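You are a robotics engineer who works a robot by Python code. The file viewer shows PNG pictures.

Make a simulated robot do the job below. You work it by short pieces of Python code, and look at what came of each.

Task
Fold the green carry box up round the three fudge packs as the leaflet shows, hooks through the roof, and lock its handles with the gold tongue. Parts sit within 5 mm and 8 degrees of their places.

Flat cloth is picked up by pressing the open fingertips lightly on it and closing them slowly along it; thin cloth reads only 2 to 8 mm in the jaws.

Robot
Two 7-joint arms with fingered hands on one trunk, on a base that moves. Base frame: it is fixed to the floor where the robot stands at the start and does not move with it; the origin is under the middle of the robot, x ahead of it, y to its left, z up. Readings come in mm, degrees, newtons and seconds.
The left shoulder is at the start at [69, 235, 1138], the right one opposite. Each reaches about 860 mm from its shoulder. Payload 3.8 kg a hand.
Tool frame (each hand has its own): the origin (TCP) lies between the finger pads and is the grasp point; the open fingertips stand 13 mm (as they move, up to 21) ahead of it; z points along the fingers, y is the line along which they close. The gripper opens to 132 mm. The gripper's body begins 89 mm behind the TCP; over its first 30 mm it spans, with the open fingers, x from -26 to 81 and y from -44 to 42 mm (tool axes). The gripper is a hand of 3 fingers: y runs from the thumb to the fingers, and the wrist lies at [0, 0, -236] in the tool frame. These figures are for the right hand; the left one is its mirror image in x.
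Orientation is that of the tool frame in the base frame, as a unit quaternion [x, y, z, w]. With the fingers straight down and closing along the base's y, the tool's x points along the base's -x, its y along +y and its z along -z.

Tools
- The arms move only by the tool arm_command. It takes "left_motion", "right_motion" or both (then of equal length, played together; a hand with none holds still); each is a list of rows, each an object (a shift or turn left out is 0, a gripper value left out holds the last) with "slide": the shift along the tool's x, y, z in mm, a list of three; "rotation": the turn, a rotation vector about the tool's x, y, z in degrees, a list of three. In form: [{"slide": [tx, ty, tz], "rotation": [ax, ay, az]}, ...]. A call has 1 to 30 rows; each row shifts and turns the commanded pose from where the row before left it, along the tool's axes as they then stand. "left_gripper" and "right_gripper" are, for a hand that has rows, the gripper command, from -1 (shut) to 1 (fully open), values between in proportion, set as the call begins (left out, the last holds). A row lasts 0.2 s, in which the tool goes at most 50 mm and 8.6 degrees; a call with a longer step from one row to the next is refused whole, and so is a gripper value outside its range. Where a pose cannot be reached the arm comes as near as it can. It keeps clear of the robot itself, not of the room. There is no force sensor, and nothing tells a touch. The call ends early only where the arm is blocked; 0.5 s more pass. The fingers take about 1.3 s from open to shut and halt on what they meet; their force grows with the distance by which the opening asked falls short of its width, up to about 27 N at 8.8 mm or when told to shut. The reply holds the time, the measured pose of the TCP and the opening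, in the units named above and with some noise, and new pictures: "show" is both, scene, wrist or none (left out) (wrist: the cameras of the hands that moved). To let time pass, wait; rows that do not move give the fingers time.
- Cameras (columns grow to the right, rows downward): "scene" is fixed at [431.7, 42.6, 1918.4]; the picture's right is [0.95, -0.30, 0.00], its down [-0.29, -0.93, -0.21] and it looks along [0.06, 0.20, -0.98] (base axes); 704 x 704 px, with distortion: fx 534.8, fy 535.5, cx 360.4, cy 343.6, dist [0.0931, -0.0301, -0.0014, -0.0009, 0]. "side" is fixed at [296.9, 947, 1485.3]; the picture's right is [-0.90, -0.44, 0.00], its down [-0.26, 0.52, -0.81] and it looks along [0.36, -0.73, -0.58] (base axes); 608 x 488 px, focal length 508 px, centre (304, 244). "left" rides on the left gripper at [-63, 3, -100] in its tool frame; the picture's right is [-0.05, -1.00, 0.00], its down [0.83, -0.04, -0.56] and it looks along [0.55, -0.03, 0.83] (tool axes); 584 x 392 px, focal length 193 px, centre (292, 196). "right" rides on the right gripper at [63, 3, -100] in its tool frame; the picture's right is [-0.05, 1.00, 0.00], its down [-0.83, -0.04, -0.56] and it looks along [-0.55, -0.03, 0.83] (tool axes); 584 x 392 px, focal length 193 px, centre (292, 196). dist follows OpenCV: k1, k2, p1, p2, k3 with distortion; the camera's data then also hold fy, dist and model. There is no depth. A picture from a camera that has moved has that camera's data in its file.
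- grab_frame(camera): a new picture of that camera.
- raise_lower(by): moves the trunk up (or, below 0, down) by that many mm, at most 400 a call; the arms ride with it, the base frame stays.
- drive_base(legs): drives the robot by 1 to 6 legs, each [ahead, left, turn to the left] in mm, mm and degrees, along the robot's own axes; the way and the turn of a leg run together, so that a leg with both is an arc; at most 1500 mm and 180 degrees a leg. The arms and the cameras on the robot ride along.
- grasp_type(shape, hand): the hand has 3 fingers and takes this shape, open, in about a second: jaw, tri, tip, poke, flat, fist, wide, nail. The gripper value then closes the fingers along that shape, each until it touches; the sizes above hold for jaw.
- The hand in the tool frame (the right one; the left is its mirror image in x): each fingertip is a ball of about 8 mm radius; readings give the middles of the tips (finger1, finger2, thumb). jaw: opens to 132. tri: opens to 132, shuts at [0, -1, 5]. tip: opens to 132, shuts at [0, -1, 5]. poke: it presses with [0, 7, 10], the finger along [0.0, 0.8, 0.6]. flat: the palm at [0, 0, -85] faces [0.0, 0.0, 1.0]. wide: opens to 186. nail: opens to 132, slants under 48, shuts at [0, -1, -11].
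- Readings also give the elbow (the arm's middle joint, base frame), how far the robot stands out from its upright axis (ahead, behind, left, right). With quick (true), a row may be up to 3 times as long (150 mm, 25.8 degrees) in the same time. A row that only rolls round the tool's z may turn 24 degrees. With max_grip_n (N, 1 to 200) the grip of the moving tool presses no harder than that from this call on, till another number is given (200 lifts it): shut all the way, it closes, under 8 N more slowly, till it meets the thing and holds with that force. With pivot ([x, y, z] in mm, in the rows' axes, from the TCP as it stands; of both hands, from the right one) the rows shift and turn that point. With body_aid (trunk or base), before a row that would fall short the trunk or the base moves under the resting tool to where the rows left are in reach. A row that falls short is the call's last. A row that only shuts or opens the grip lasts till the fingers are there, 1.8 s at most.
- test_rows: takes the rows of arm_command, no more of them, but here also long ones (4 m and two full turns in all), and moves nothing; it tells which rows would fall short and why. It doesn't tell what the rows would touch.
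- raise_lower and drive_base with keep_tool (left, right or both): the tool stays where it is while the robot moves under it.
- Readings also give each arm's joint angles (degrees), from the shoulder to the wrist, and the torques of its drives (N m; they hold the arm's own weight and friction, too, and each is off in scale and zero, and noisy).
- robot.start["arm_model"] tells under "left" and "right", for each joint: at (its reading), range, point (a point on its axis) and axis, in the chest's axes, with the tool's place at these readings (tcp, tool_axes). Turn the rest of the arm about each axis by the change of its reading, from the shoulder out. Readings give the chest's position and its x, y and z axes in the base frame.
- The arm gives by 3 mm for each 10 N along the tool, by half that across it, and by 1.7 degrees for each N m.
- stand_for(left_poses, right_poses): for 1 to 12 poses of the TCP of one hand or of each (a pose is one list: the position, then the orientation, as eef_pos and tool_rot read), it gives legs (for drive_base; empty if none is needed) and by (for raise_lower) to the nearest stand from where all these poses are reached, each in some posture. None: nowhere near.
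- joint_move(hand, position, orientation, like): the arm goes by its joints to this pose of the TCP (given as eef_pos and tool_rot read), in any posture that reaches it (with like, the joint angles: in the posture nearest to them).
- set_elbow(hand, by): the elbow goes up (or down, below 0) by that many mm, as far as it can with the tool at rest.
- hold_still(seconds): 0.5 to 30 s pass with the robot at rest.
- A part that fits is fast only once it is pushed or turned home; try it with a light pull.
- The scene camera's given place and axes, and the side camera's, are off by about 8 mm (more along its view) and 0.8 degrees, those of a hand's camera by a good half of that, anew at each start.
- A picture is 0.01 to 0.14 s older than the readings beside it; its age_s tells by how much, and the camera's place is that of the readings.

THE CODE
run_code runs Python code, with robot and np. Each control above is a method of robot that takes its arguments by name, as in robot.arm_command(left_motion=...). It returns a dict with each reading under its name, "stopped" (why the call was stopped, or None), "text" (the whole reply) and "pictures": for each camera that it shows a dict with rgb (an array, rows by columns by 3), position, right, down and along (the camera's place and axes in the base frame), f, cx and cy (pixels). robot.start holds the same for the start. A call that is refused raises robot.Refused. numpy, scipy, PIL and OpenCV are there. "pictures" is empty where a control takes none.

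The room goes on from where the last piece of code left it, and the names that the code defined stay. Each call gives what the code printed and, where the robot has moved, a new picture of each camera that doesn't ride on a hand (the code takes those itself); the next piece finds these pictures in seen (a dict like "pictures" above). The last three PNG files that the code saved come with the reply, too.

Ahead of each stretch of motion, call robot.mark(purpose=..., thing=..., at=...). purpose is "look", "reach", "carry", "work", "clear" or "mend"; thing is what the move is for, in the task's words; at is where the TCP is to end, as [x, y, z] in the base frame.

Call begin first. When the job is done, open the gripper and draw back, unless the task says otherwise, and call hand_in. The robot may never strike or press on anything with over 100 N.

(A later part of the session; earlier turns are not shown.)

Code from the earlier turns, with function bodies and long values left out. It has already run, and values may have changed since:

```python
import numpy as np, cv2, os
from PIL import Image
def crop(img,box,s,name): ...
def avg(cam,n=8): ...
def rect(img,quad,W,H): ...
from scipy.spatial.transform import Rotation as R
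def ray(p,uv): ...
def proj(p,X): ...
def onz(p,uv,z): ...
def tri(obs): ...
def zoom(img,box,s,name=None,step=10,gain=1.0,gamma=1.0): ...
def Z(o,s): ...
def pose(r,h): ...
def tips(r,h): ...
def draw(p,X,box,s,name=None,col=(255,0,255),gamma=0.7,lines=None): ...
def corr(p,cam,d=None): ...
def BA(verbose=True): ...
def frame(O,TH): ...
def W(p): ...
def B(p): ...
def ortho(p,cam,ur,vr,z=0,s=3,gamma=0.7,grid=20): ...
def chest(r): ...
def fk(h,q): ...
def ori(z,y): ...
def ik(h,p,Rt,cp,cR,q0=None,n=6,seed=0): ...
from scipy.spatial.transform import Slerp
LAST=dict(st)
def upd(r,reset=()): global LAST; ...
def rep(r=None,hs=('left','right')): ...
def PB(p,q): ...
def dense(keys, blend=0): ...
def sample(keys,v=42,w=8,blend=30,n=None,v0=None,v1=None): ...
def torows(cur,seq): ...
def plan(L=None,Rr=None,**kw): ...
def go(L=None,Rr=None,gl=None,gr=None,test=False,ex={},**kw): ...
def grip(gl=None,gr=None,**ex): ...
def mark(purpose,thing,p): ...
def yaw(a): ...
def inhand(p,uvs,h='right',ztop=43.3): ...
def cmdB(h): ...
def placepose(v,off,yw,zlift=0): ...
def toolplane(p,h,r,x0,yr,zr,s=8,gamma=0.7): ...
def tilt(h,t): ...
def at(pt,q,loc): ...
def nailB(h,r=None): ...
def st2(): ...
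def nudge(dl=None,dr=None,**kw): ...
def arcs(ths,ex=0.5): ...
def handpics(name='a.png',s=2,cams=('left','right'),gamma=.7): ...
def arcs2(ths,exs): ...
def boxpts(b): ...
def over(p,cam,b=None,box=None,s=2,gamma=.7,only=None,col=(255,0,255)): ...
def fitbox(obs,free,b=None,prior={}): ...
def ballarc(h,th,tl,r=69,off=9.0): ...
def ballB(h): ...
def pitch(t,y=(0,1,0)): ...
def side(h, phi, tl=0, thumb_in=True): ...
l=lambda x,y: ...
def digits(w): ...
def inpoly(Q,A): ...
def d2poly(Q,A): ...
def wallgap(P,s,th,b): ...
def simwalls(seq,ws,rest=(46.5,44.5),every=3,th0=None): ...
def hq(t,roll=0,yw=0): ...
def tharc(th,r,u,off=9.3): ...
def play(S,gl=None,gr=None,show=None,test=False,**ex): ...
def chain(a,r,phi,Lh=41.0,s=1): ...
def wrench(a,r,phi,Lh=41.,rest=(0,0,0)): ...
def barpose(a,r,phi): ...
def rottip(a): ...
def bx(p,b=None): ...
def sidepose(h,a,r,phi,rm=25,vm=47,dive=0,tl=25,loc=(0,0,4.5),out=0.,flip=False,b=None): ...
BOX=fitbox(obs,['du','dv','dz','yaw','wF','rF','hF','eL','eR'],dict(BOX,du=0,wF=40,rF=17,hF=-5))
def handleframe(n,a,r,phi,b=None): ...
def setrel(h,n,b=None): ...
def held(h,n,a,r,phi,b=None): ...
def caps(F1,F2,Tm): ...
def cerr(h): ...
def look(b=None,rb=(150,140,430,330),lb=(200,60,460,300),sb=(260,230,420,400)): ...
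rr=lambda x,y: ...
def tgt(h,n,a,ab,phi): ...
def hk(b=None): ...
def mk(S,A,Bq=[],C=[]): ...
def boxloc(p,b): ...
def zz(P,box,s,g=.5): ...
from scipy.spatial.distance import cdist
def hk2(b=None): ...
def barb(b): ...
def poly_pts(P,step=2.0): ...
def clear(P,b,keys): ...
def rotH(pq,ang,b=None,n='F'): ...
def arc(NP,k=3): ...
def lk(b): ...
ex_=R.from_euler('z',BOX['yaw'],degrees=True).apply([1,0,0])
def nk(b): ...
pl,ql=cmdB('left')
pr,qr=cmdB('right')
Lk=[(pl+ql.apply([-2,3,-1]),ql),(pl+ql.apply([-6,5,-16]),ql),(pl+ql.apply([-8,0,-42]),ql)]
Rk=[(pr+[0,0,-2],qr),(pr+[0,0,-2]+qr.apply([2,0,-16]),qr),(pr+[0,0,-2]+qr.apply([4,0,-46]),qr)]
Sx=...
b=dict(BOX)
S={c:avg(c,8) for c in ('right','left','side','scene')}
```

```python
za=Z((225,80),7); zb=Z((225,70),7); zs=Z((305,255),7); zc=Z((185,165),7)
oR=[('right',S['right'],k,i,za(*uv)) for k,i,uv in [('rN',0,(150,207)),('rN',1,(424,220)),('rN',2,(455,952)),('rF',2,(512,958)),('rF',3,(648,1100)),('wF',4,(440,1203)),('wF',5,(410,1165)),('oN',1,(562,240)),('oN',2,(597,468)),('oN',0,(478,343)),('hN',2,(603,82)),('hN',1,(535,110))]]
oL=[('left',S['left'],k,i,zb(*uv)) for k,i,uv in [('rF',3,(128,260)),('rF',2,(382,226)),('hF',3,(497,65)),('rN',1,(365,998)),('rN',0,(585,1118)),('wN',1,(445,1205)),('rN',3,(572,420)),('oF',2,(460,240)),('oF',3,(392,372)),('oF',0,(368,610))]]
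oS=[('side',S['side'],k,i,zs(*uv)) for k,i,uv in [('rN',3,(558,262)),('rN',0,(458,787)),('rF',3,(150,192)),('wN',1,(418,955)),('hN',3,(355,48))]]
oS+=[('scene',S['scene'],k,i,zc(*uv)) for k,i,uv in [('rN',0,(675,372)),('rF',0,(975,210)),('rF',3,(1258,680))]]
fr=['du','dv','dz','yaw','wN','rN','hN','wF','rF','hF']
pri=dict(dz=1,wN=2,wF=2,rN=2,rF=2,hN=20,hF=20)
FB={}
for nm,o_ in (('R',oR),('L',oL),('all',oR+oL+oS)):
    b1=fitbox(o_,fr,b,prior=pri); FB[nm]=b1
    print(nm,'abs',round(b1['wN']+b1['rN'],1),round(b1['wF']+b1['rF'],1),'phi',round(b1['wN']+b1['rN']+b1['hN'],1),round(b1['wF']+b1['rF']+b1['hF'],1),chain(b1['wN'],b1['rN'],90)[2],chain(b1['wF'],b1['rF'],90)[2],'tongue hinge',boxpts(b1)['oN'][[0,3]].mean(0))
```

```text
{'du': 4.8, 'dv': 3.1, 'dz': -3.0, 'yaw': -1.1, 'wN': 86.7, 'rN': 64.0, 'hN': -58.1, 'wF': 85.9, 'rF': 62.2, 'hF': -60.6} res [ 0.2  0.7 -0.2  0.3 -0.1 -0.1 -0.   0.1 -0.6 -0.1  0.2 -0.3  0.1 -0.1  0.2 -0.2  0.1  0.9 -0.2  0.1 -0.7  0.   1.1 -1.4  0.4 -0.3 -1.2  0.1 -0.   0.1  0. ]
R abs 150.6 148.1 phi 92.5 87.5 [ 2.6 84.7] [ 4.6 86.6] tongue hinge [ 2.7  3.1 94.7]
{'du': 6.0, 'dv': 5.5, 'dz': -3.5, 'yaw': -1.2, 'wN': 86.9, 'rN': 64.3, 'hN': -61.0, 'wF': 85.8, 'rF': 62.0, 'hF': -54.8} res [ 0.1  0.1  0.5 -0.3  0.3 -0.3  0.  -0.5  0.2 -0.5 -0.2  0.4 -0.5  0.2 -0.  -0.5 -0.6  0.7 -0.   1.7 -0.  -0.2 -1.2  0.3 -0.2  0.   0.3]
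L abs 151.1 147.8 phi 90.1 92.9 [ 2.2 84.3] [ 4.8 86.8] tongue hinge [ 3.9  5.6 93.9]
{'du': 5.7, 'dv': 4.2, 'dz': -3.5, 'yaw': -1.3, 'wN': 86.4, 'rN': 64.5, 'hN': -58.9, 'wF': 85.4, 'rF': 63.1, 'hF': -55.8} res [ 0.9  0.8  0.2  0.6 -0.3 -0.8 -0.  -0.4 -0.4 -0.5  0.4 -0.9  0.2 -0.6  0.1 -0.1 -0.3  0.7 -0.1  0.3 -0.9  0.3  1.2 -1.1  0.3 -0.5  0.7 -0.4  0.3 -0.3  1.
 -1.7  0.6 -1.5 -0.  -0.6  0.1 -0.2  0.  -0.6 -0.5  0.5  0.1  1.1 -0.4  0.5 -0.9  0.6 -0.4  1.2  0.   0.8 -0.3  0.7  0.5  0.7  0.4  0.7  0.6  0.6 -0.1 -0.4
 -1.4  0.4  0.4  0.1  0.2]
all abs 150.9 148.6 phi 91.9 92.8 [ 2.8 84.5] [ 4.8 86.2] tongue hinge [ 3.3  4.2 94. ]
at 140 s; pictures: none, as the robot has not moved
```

```python
bl,br=FB['L'],FB['R']; BOX.update(FB['all'])
GL=sidepose('left',89.3,61.3,89,rm=24,vm=50,tl=25,out=0.9,b=bl); print(GL[0],GL[1].apply([0,0,1]),GL[1].apply([0,1,0]))
def qT(beta,psi=10,b=br):
    be=np.radians(beta); return R.from_euler('z',b['yaw'],degrees=True)*R.from_euler('x',psi,degrees=True)*ori([np.sin(be),0,-np.cos(be)],[np.cos(be),0,np.sin(be)])
TB=np.array([0,-31.5,4.])
def thumb(u,r_,beta=38,psi=10,v=0): return at(bx([u,v,84.7+r_],br),qT(beta,psi),TB)
T0=thumb(-22,24.5); print(T0[0],T0[1].apply([0,0,1]),T0[1].apply([0,1,0]),T0[1].apply([1,0,0]))
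eL_,eR_=cerr('left'),cerr('right')
pl,ql=cmdB('left'); pr,qr=cmdB('right')
slL=Slerp([0,1],R.concatenate([ql,GL[1]])); slR=Slerp([0,1],R.concatenate([qr,T0[1]]))
Lk=[(GL[0]-eL_-36*GL[1].apply([0,0,1])+[0,0,3],slL(0.9)),(GL[0]-eL_,GL[1])]
Rk=[(np.array([-4,-78,134.])-eR_,slR(0.33)),(T0[0]-eR_+[-2,-35,3],slR(0.7)),(T0[0]-eR_,T0[1])]
Sx=plan(L=Lk,Rr=Rk,blend=12,v1=10)
def jawd(w):
    t=w/46.; F=np.array([(28,-95),(43,-43),(24,-14),(8.5,5)])*(1-t)+np.array([(28,-95),(53,-48),(44,-15),(31,5)])*t
    return caps(F,F,F*[-1,1])
cp,cR=chest(LAST); q0=np.array(LAST['right_joint angles'])
for i in range(len(Sx['left'])):
    (p,q),(p2,q2)=Sx['left'][i],Sx['right'][i]
    A=B(p+q.apply(jawd(30)))+eL_; C=B(p2+q2.apply(jawd(46)))+eR_
    q0,e,m=ik('right',p2,q2,cp,cR,q0,n=1)
    print(i,clear(A,BOX,['hN','hF','eL']),clear(C,BOX,['hN','hF','eR']),cdist(A,C).min().round(),q0.round(0))
_=play(Sx,test=True)
```

```text
[  8.4  59.5 107.3] [-0.  -0.9 -0.4] [ 1. -0. -0.]
[  5.1  -0.8 128.4] [ 0.6  0.1 -0.8] [ 0.8 -0.1  0.6] [0.  1.  0.2]
0 {'hN': 28.4, 'hF': 27.6, 'eL': 34.4} {'hN': 31.6, 'hF': 29.3, 'eR': 36.7} 160.0 [ 86.  76. -64. 113. 122. -22.  16.]
1 {'hN': 27.9, 'hF': 27.8, 'eL': 34.7} {'hN': 35.7, 'hF': 33.7, 'eR': 33.6} 155.0 [ 87.  74. -60. 115.  95. -29.  44.]
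2 {'hN': 27.6, 'hF': 28.0, 'eL': 35.1} {'hN': 28.7, 'hF': 32.3, 'eR': 31.6} 146.0 [ 95.  72. -65. 117.  81. -34.  63.]
3 {'hN': 26.9, 'hF': 28.0, 'eL': 35.3} {'hN': 25.5, 'hF': 29.6, 'eR': 32.2} 131.0 [102.  68. -69. 117.  71. -43.  76.]
4 {'hN': 21.1, 'hF': 21.5, 'eL': 25.1} {'hN': 23.1, 'hF': 28.4, 'eR': 38.6} 107.0 [106.  62. -70. 117.  66. -54.  85.]
5 {'hN': 20.0, 'hF': 20.3, 'eL': 18.5} {'hN': 21.4, 'hF': 26.8, 'eR': 48.6} 85.0 [114.  56. -76. 114.  65. -62.  92.]
6 {'hN': 19.9, 'hF': 20.2, 'eL': 16.5} {'hN': 20.6, 'hF': 26.1, 'eR': 60.6} 66.0 [118.  49. -78. 110.  65. -71.  96.]
7 {'hN': 19.8, 'hF': 20.1, 'eL': 17.0} {'hN': 19.9, 'hF': 25.5, 'eR': 71.4} 51.0 [122.  43. -80. 105.  66. -78.  98.]
8 rows; every row is in reach
left fingertips at the last pose, as now bent (base frame): [[491.0, 486.0, 1021.0], [488.0, 496.0, 1000.0], [466.0, 487.0, 1011.0]]
right fingertips at the last pose, as now bent (base frame): [[495.0, 448.0, 1038.0], [501.0, 425.0, 1035.0], [474.0, 435.0, 1019.0]]
at 140 s; pictures: scene, side
```

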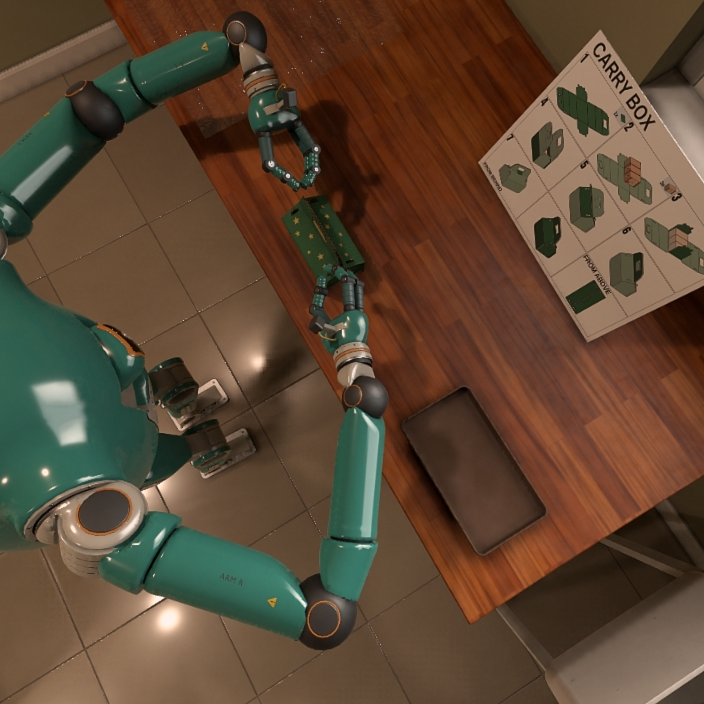

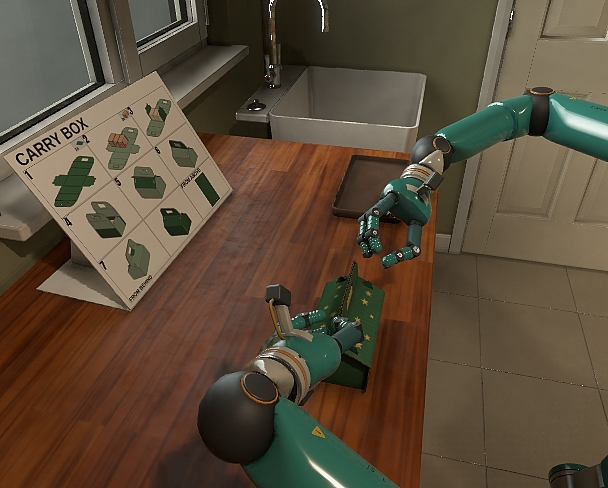

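```python
Sx=plan(L=Lk,Rr=Rk,blend=12,v1=10,n=10)
mark('reach','gold tongue',T0[0])
r=play(Sx,gl=30,gr=46); rep()
print(LAST['right_fingertips'],LAST['left_fingertips'])
def tk(b):
    S={c:avg(c,6) for c in ('right','left','side')}
    Image.fromarray(over(S['right'],'right',b,box=(180,100,400,300),s=5.5,gamma=.55)).save('a.png')
    Image.fromarray(over(S['left'],'left',b,box=(200,40,380,290),s=4.5,gamma=.55)).save('b.png')
    Image.fromarray(zz(S['side'],(290,220,420,400),6,.55)).save('c.png')
    return S
S=tk(BOX)
```

```text
t 142.2 stopped None
left: B[  8.9  59.6 108.9] z[-0.02, -0.91, -0.42] y[1.0, -0.01, -0.02] w 27.8 J [  69.6   50.9  -24.6   80.9  -61.4   75.6 -147.6] err [3.5 1.2 3.6] 0.6
right: B[  2.9   0.9 127.7] z[0.62, 0.13, -0.77] y[0.78, -0.12, 0.61] w 46.3 J [134.7  42.9 -97.2 105.2  73.6 -64.4 103.5] err [-0.1  0.2  2.3] 0.2
[[12.1, 32.0, 5.5], [-12.4, 30.3, 5.4], [0.3, -32.4, 3.7]] [[-12.4, 23.5, 5.3], [11.9, 23.0, 6.0], [0.5, -23.9, 5.3]]
at 142 s; pictures: scene, side, a.png, b.png, c.png
```

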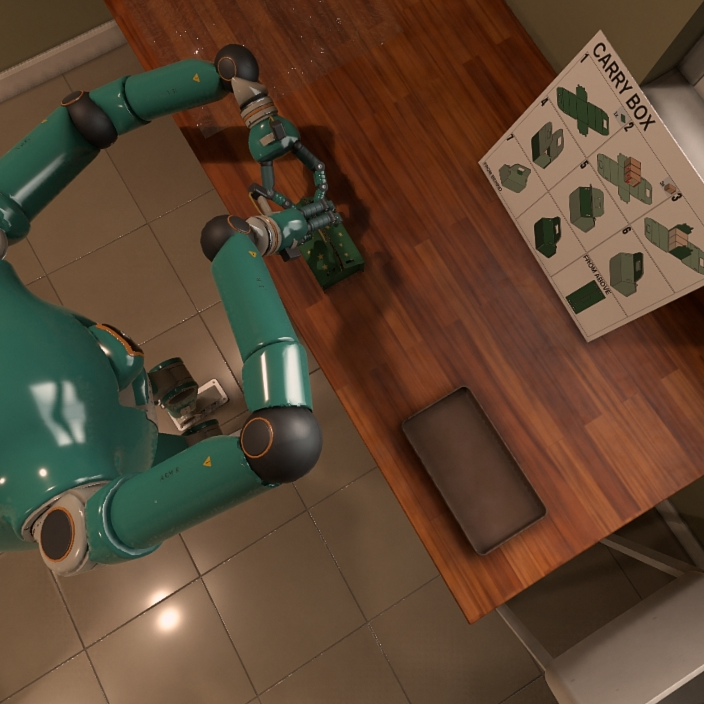

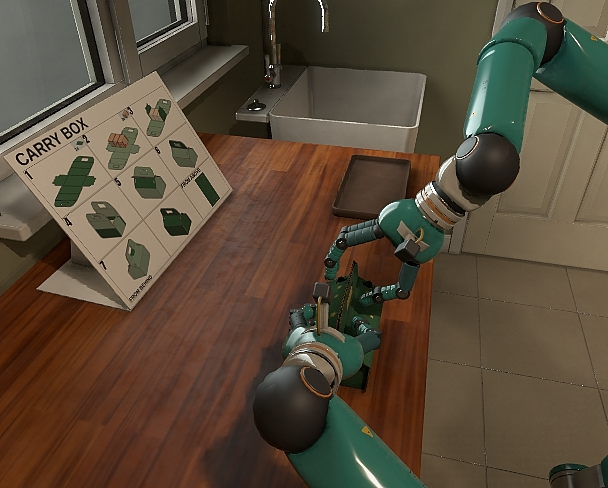

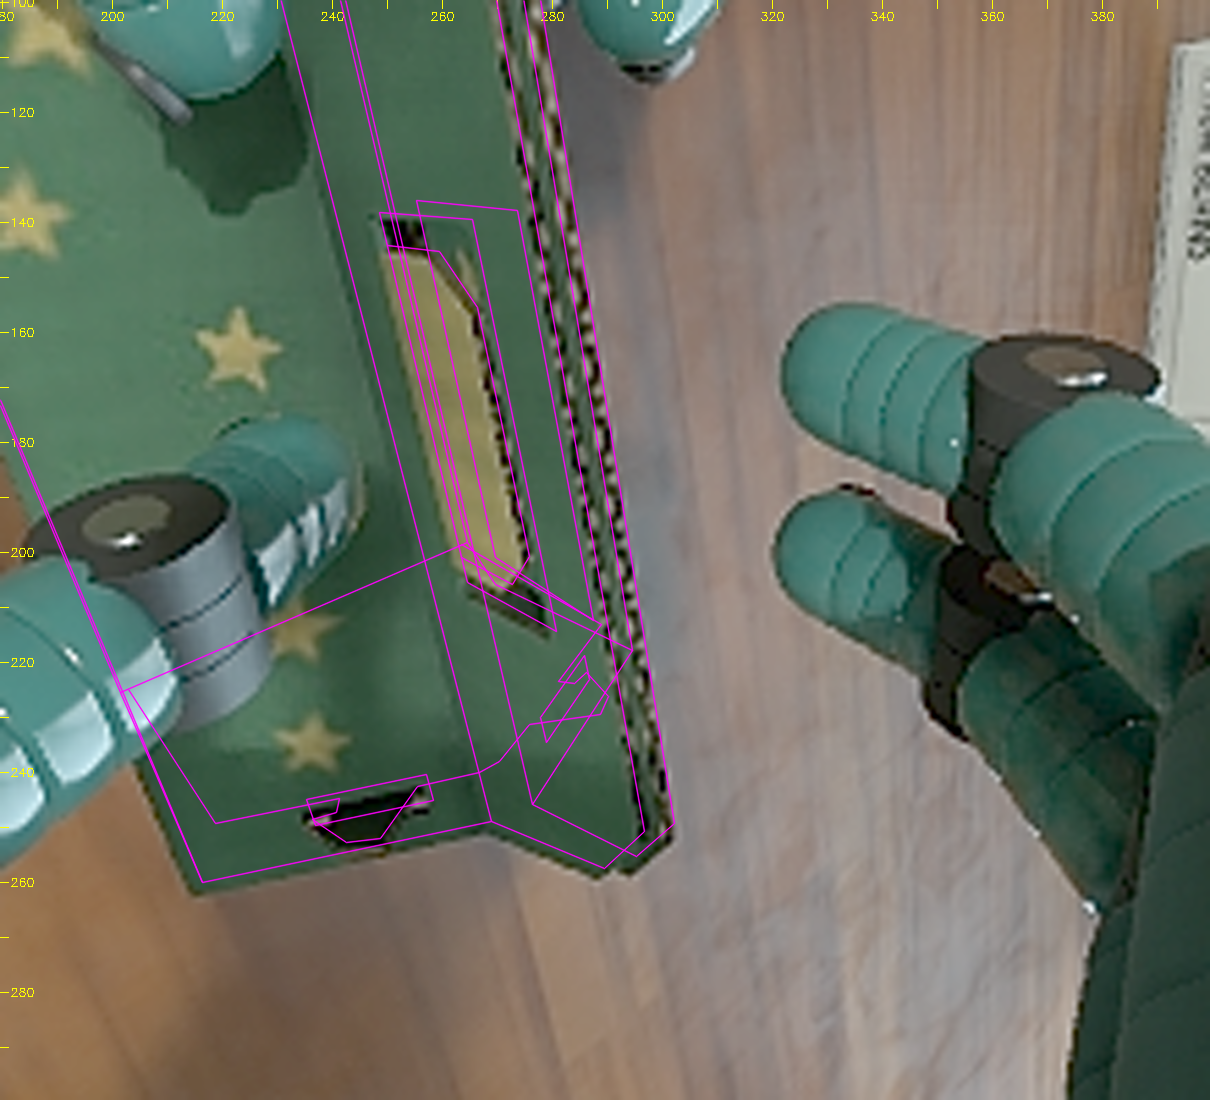

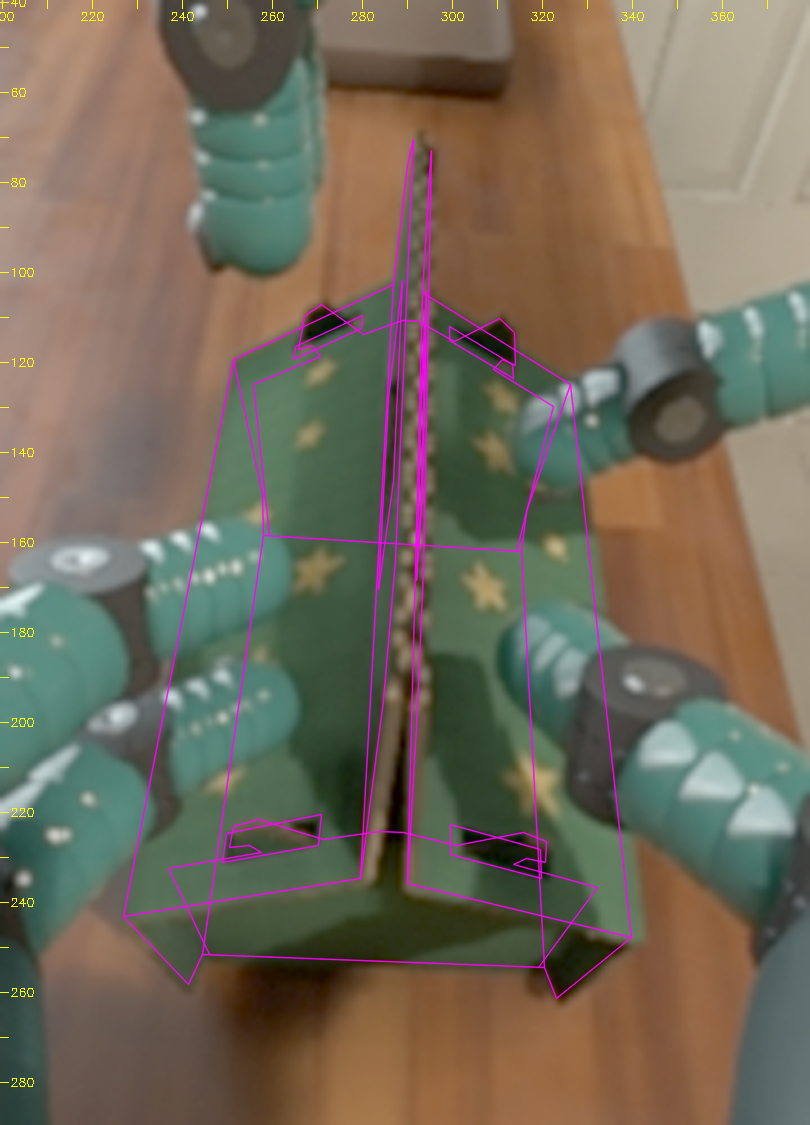

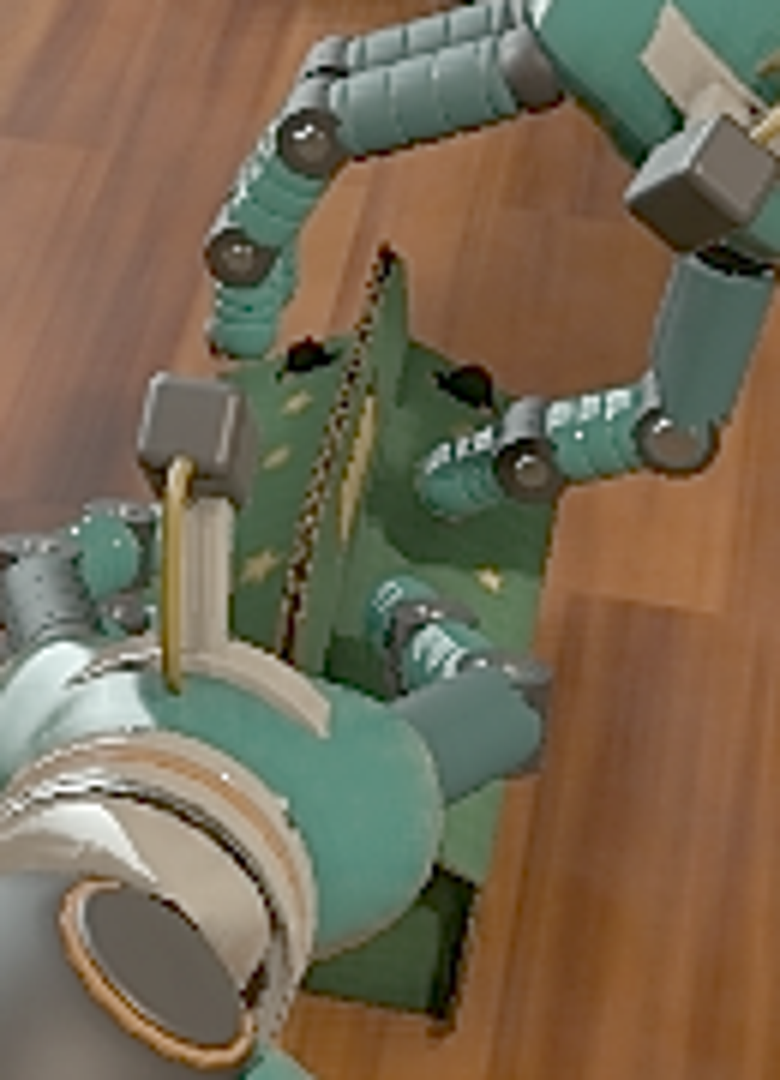

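```python
mark('work','handles pinched together',cmdB('left')[0]+[-1.5,0,-1.5])
r=nudge(dl=np.array([-1.5,0,-1.5]),gl=0,n=4,ex=dict(max_grip_n=15))
print(LAST['left_fingertips'],LAST['left_joint torques'])
b=dict(BOX); b.update(wN=88,rN=62.8,hN=91-150.8,wF=88.3,rF=62.3,hF=89-150.6)
S=tk(b)
```

```text
t 144.0 stopped None
left: B[  8.   60.  107.8] z[-0.02, -0.91, -0.42] y[1.0, -0.01, -0.02] w 1.9 J [  69.4   50.9  -24.6   81.2  -61.5   75.4 -147.4] err [4.1 1.6 4. ] 0.5
[[-12.6, 8.1, 5.2], [12.1, 8.3, 4.7], [0.5, -9.5, 3.9]] [16.08, 8.68, 6.46, 2.95, 0.78, -0.46, -0.01]
at 144 s; pictures: scene, side, a.png, b.png, c.png
```

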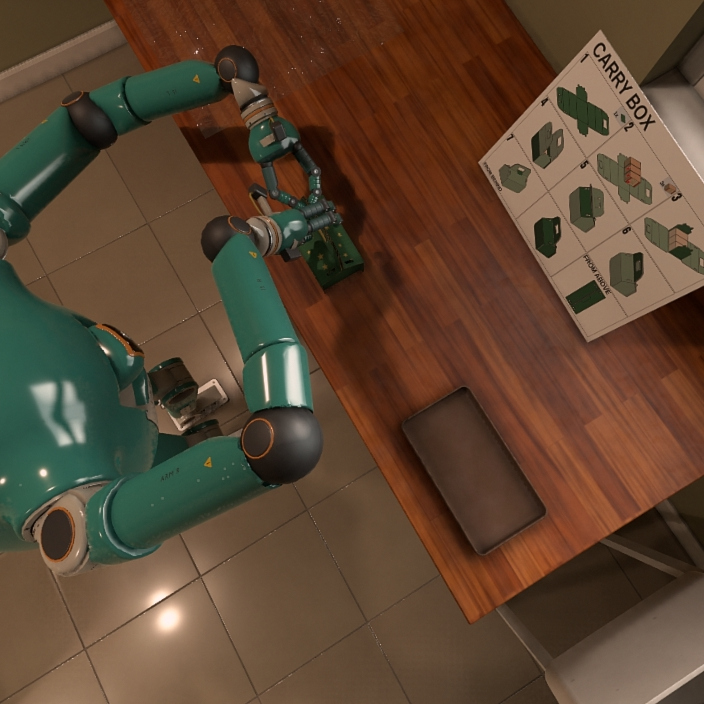

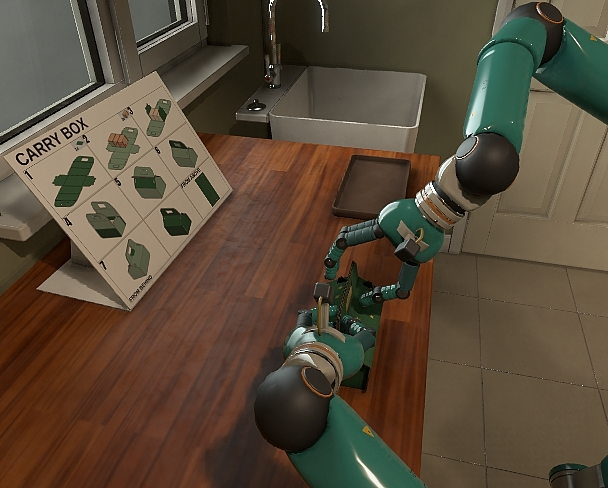

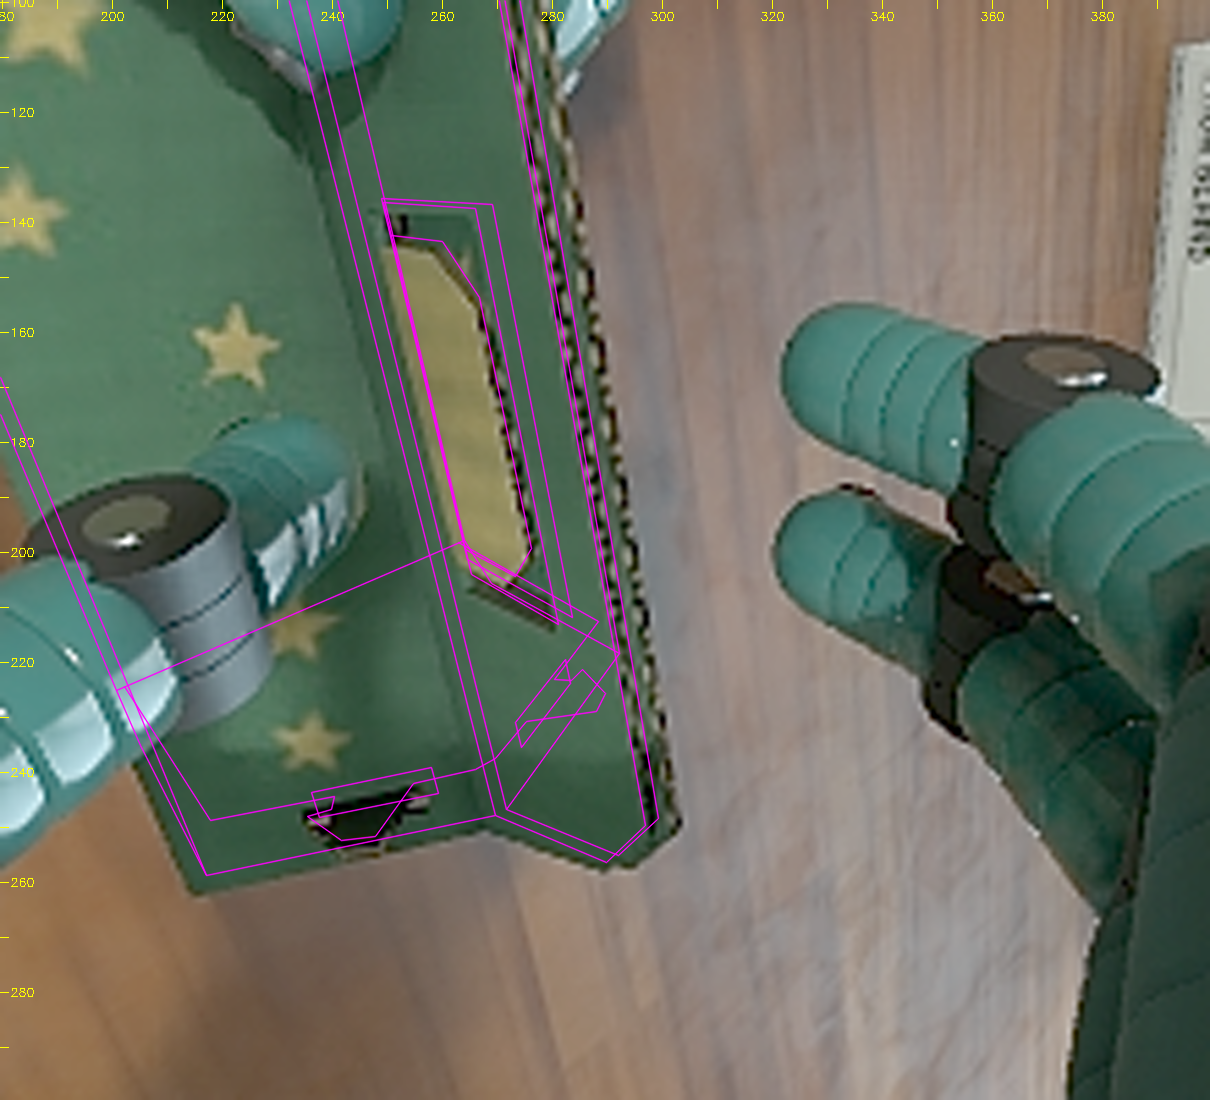

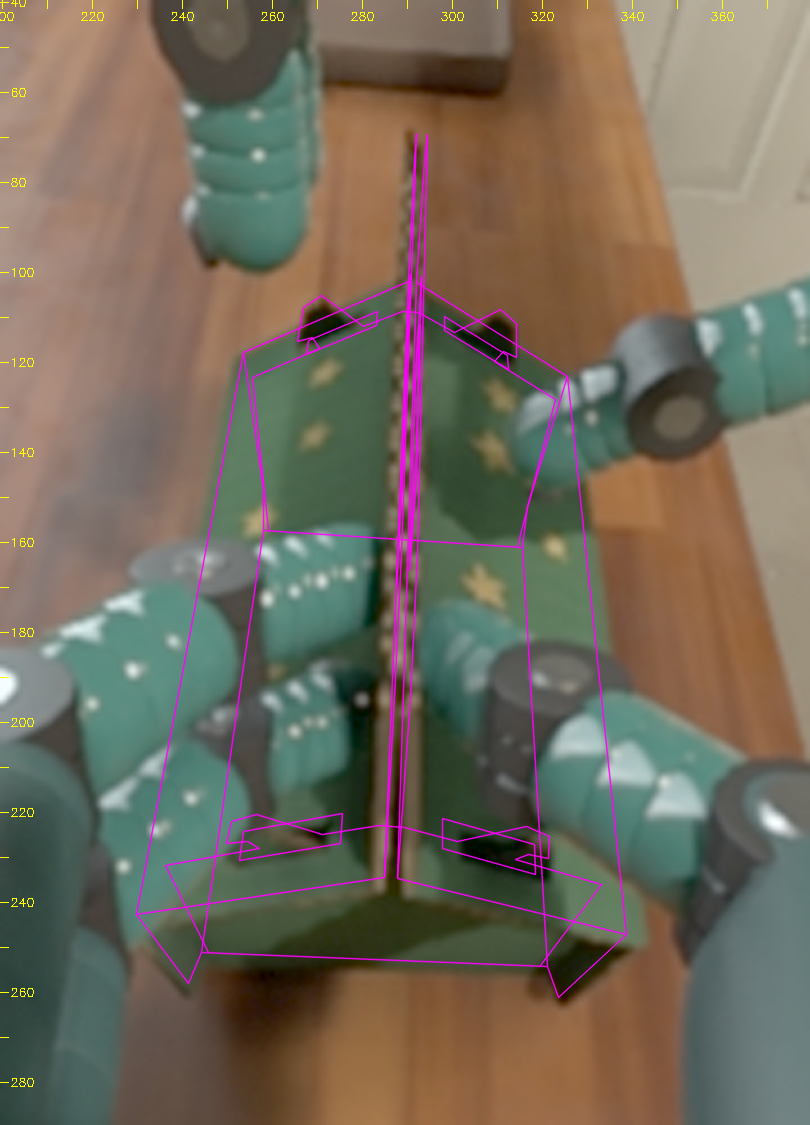

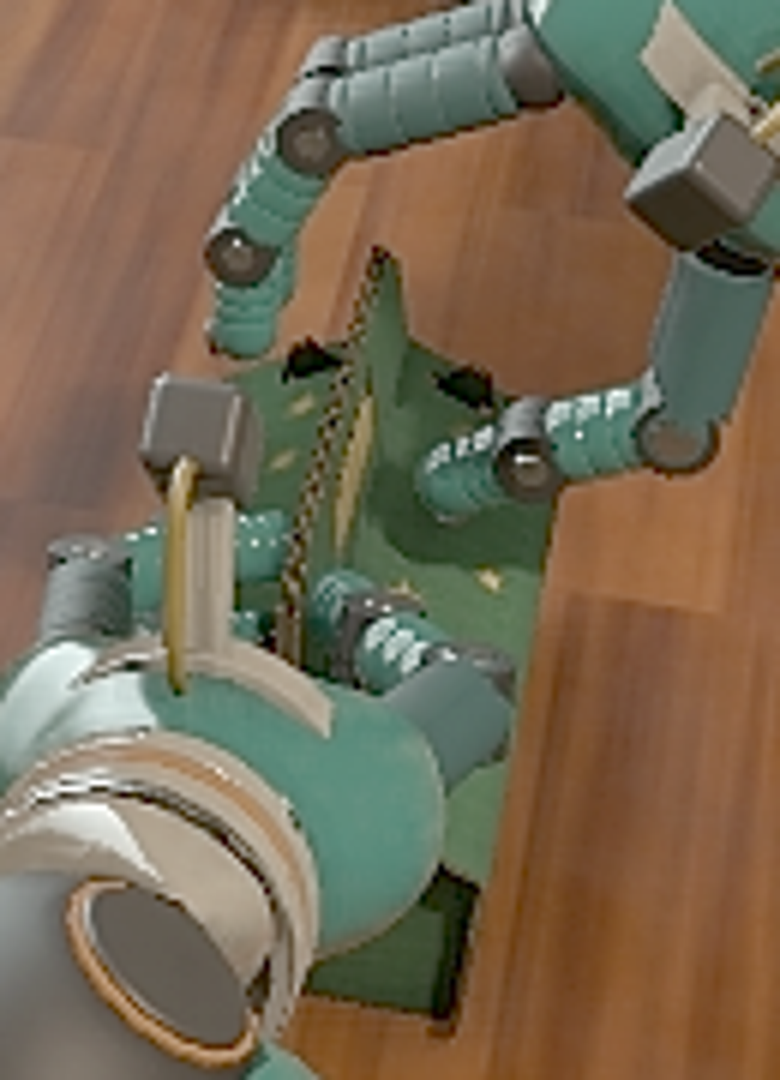

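```python
za=Z((180,100),5.5)
oR=[('right',S['right'],k,i,za(*uv)) for k,i,uv in [('oN',0,(374,212)),('oN',2,(556,632)),('oN',3,(470,592)),('tg',0,(383,248)),('tg',1,(432,253)),('rN',3,(192,893)),('rN',2,(490,832)),('hN',4,(603,868))]]
br=fitbox(oR,['du','dv','dz','yaw','hN'],dict(b,wN=86.7,rN=64.2),prior=dict(dz=1.5,yaw=1))
T=B(tips(LAST,'right')); o=boxpts(br)['oN']; print('thumb',T[2],'hole bottom',o[[0,3]].mean(0),'top',o[[1,2]].mean(0),br['wN']+br['rN']+br['hN'])
# triangulate thumb ball from left cam vs hole seen there
print(proj(corr(S['left'],'left'),W(T[2])), proj(corr(S['side'],'side'),W(T[2])),proj(corr(S['right'],'right'),W(T[2])))
print(Z((200,40),4.5)(556,447),Z((290,220),6)(447,487),za(300,478))
```

```text
{'du': 4.4, 'dv': 3.2, 'dz': -2.8, 'yaw': -1.3, 'hN': -57.1} res [-0.1  0.5  0.1  0.5 -1.2 -1.  -0.3 -0.1  0.8 -0.   0.4 -0.5 -0.7 -0.6  0.4  0.7  0.5  0. ]
thumb [-20.1   5.6 105. ] hole bottom [ 2.8  3.3 94.7] top [  4.2   3.2 116.7] 93.78899207914685
[[322.9 136.2]] [[365.4 300.5]] [[231.1 187.3]]
(323.55555555555554, 139.33333333333331) (364.5, 301.1666666666667) (234.54545454545456, 186.9090909090909)
at 144 s; pictures: none, as the robot has not moved
```

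```python
p,q=cmdB('right')
ks=[(p+[12,-2,1.6],q),(p+[28,-2.5,1.6],q),(p+[36,-2.7,-0.8],q)]
mark('work','gold tongue through the far handle',ks[-1][0])
r=go(Rr=ks,n=7,blend=3); rep(hs=['left'])
print(LAST['right_fingertips'],B(tips(LAST,'right'))[2],LAST['right_joint torques'])
b=dict(br); b.update(tg=95)
def tk(b=None):
    S={c:avg(c,6) for c in ('right','left','side')}
    Image.fromarray(zz(S['right'],(170,90,370,290),6,.55)).save('a.png')
    Image.fromarray(zz(S['left'],(220,50,360,270),6,.5)).save('b.png')
    Image.fromarray(zz(S['side'],(290,220,420,400),6,.55)).save('c.png')
    return S
S=tk(b)
```

```text
t 145.9 stopped None
right: B[ 35.7  -0.6 128.6] z[0.61, 0.13, -0.78] y[0.79, -0.12, 0.6] w 47.5 J [132.7  42.  -97.5  97.8  75.8 -61.8  96.3] err [-3.3  1.4  4. ] 0.7
t 145.9 stopped None
left: B[  8.5  59.7 107.6] z[-0.02, -0.91, -0.42] y[1.0, -0.01, -0.02] w 2.3 J [  69.    50.7  -24.8   81.   -61.7   75.  -147.6] err [4.6 1.3 3.8] 0.6
[[12.1, 32.0, 5.5], [-12.4, 30.3, 5.4], [-0.7, -33.6, 3.8]] [ 11.4   3.1 105.4] [14.24, 6.02, 4.63, -5.43, -0.94, -0.6, -0.12]
at 146 s; pictures: scene, side, a.png, b.png, c.png
```

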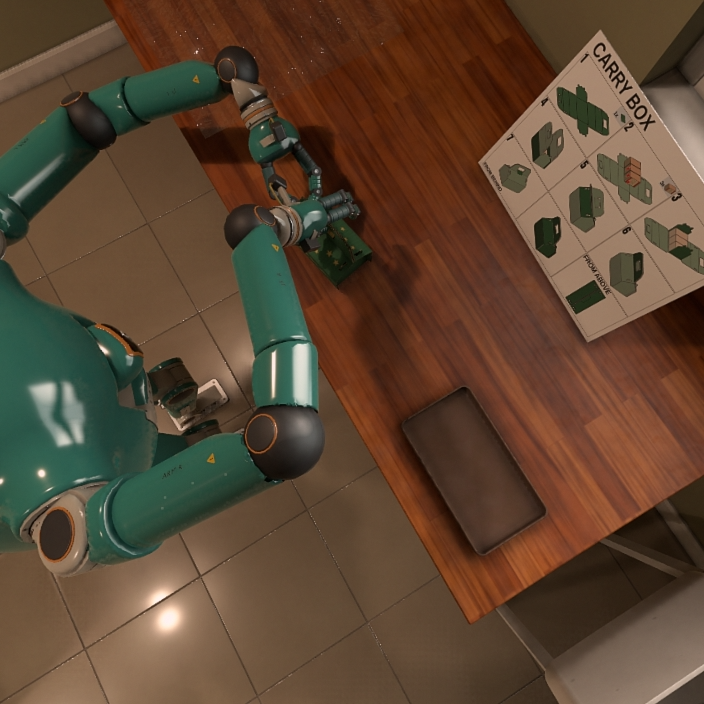

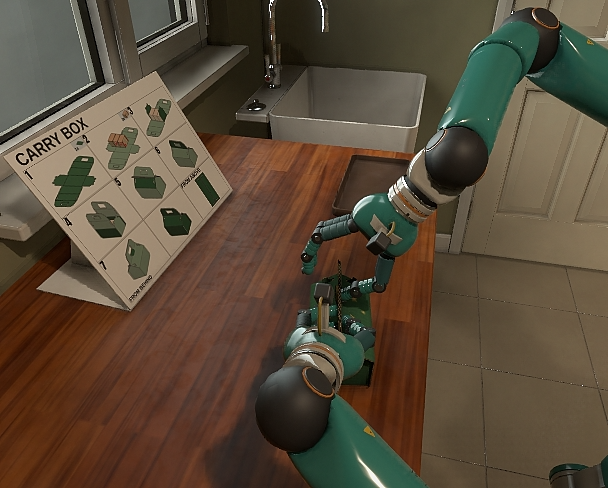

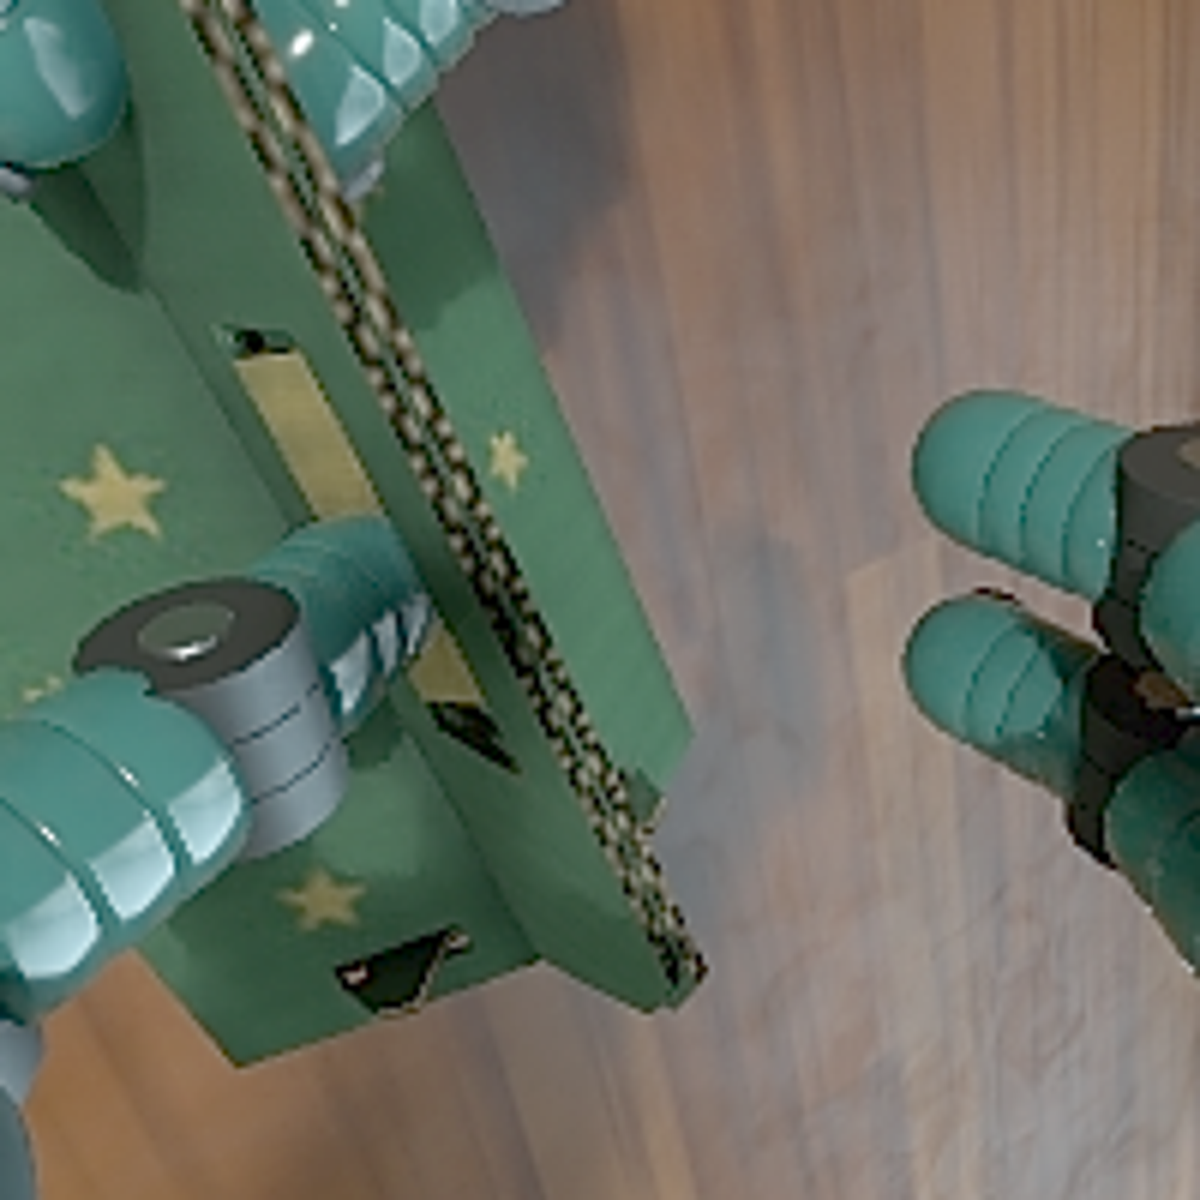

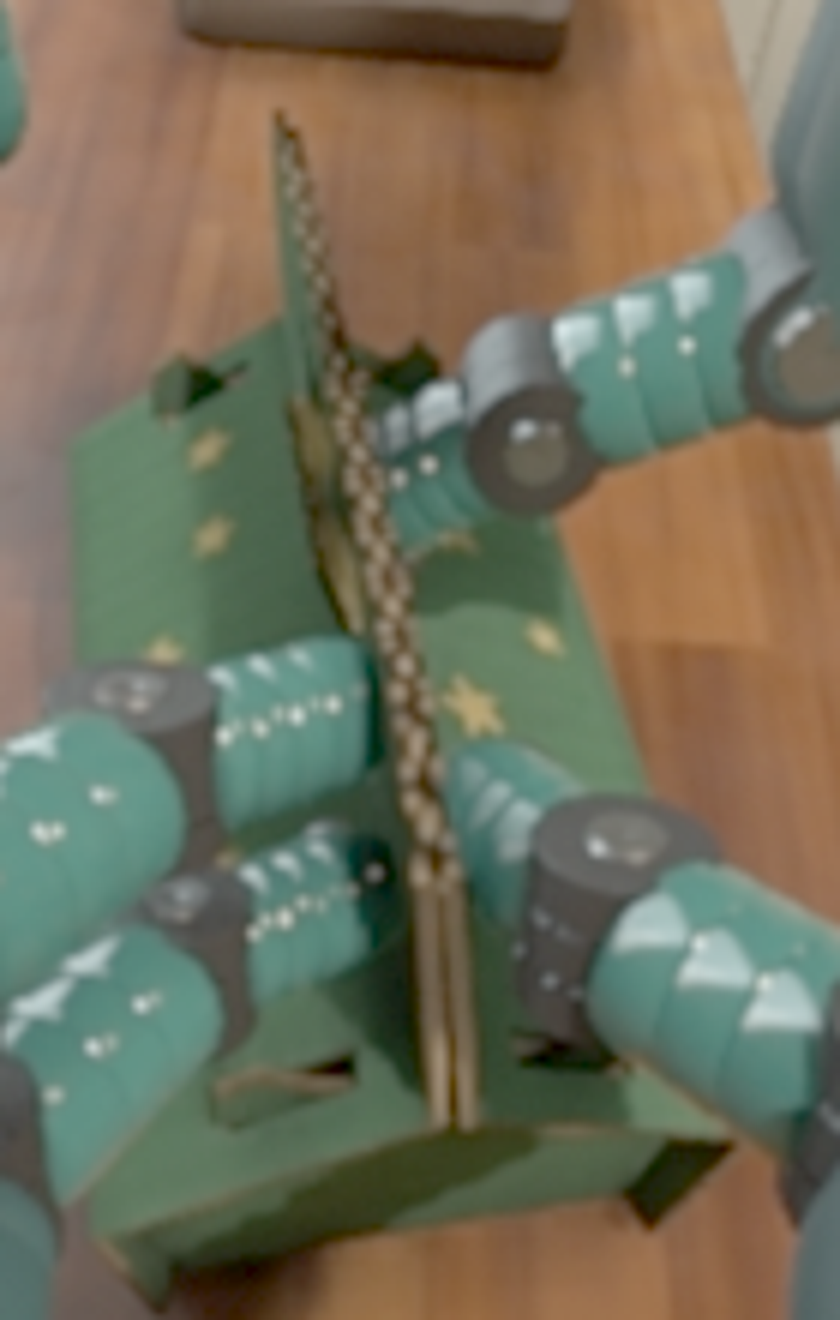

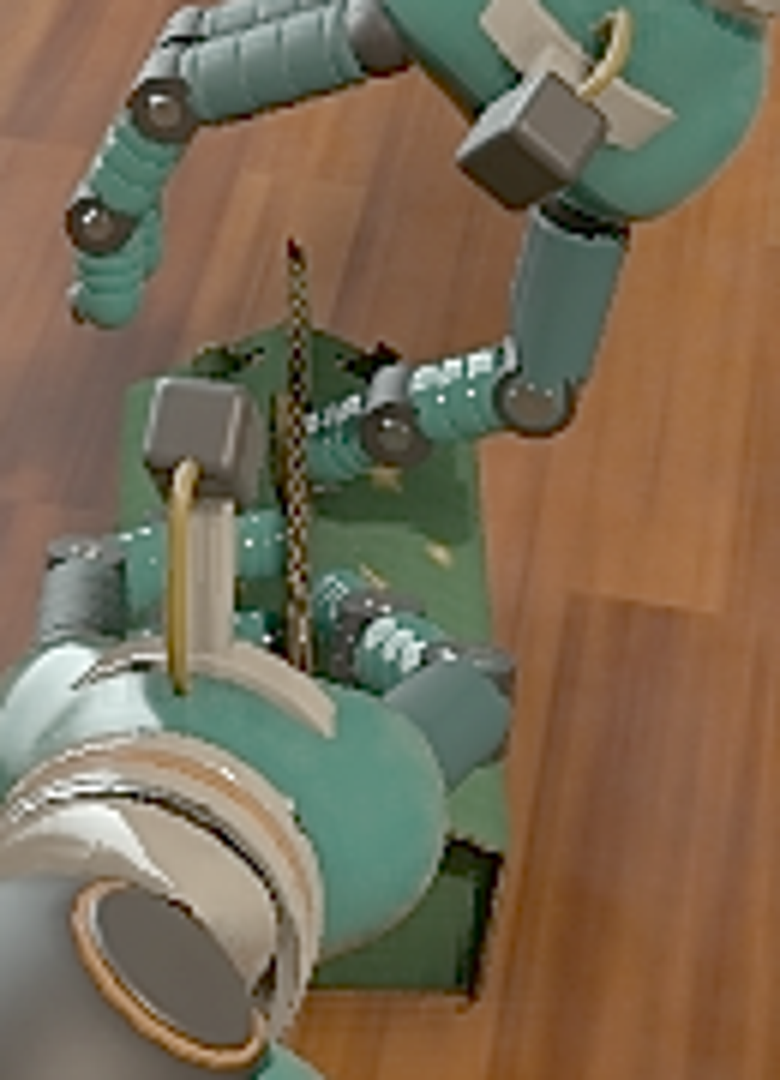

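```python
za=Z((170,90),6); zb=Z((220,50),6)
oR=[('right',S['right'],k,i,za(*uv)) for k,i,uv in [('oN',0,(215,328)),('oN',1,(288,336)),('oN',2,(520,775)),('oN',3,(428,712)),('rN',3,(238,1068)),('rN',2,(540,962)),('hN',4,(648,1016)),('rF',3,(695,735))]]
oL=[('left',S['left'],k,i,zb(*uv)) for k,i,uv in [('rF',3,(72,440)),('rF',2,(280,320)),('hF',3,(280,112)),('rF',1,(440,1125)),('rN',1,(468,1122)),('rN',0,(735,1140)),('wN',1,(652,1228)),('wF',1,(163,1310)),('rF',0,(95,1240))]]
b=dict(br); b.update(yaw=9,du=12,wF=87.3,rF=63,hF=-62)
br=fitbox(oR,['du','dv','dz','yaw','hN'],b,prior=dict(dz=1)); bl=fitbox(oL,['du','dv','dz','yaw','hF'],b,prior=dict(dz=1))
print(br['wN']+br['rN']+br['hN'],bl['wF']+bl['rF']+bl['hF'])
print('thumb in box',boxloc(B(tips(LAST,'right'))[2],br)-[0,0,84.7],'left tips',boxloc(B(tips(LAST,'left')),bl)-[0,0,84.7],LAST['left_joint torques'])
bl2=dict(bl); bl2.update(hN=br['hN'],tg=35)
Image.fromarray(over(S['left'],'left',bl2,box=(245,90,325,175),s=13,gamma=.5)).save('a.png')
Image.fromarray(zz(S['left'],(245,90,325,175),13,.5)).save('b.png')
Image.fromarray(over(S['right'],'right',dict(br,tg=35),box=(180,130,290,240),s=10,gamma=.55)).save('c.png')
```

```text
{'du': 13.9, 'dv': 3.2, 'dz': -2.6, 'yaw': 10.0, 'hN': -56.7} res [-0.7 -0.3  0.3 -0.1  0.6  1.1  0.8  2.  -0.1 -1.1 -0.2 -0.6 -0.4 -0.1 -0.8 -0.4  0.1]
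{'du': 16.0, 'dv': 6.7, 'dz': -2.8, 'yaw': 10.3, 'hF': -62.4} res [-0.6  0.5  0.8 -0.5  0.   0.8 -1.   0.   0.6 -0.2  3.4 -1.1 -0.1  0.3 -0.3  0.4 -0.6 -0.3 -0.1]
94.18775087181122 87.86010572960237
thumb in box [-2.4  0.4 23.3] left tips [[ 9.5 42.7 34.7]
 [ 8.6 52.4 12.8]
 [-7.4 53.  23.7]] [16.26, 7.39, 5.77, 4.41, 1.27, 0.5, 0.0]
at 146 s; pictures: a.png, b.png, c.png
```

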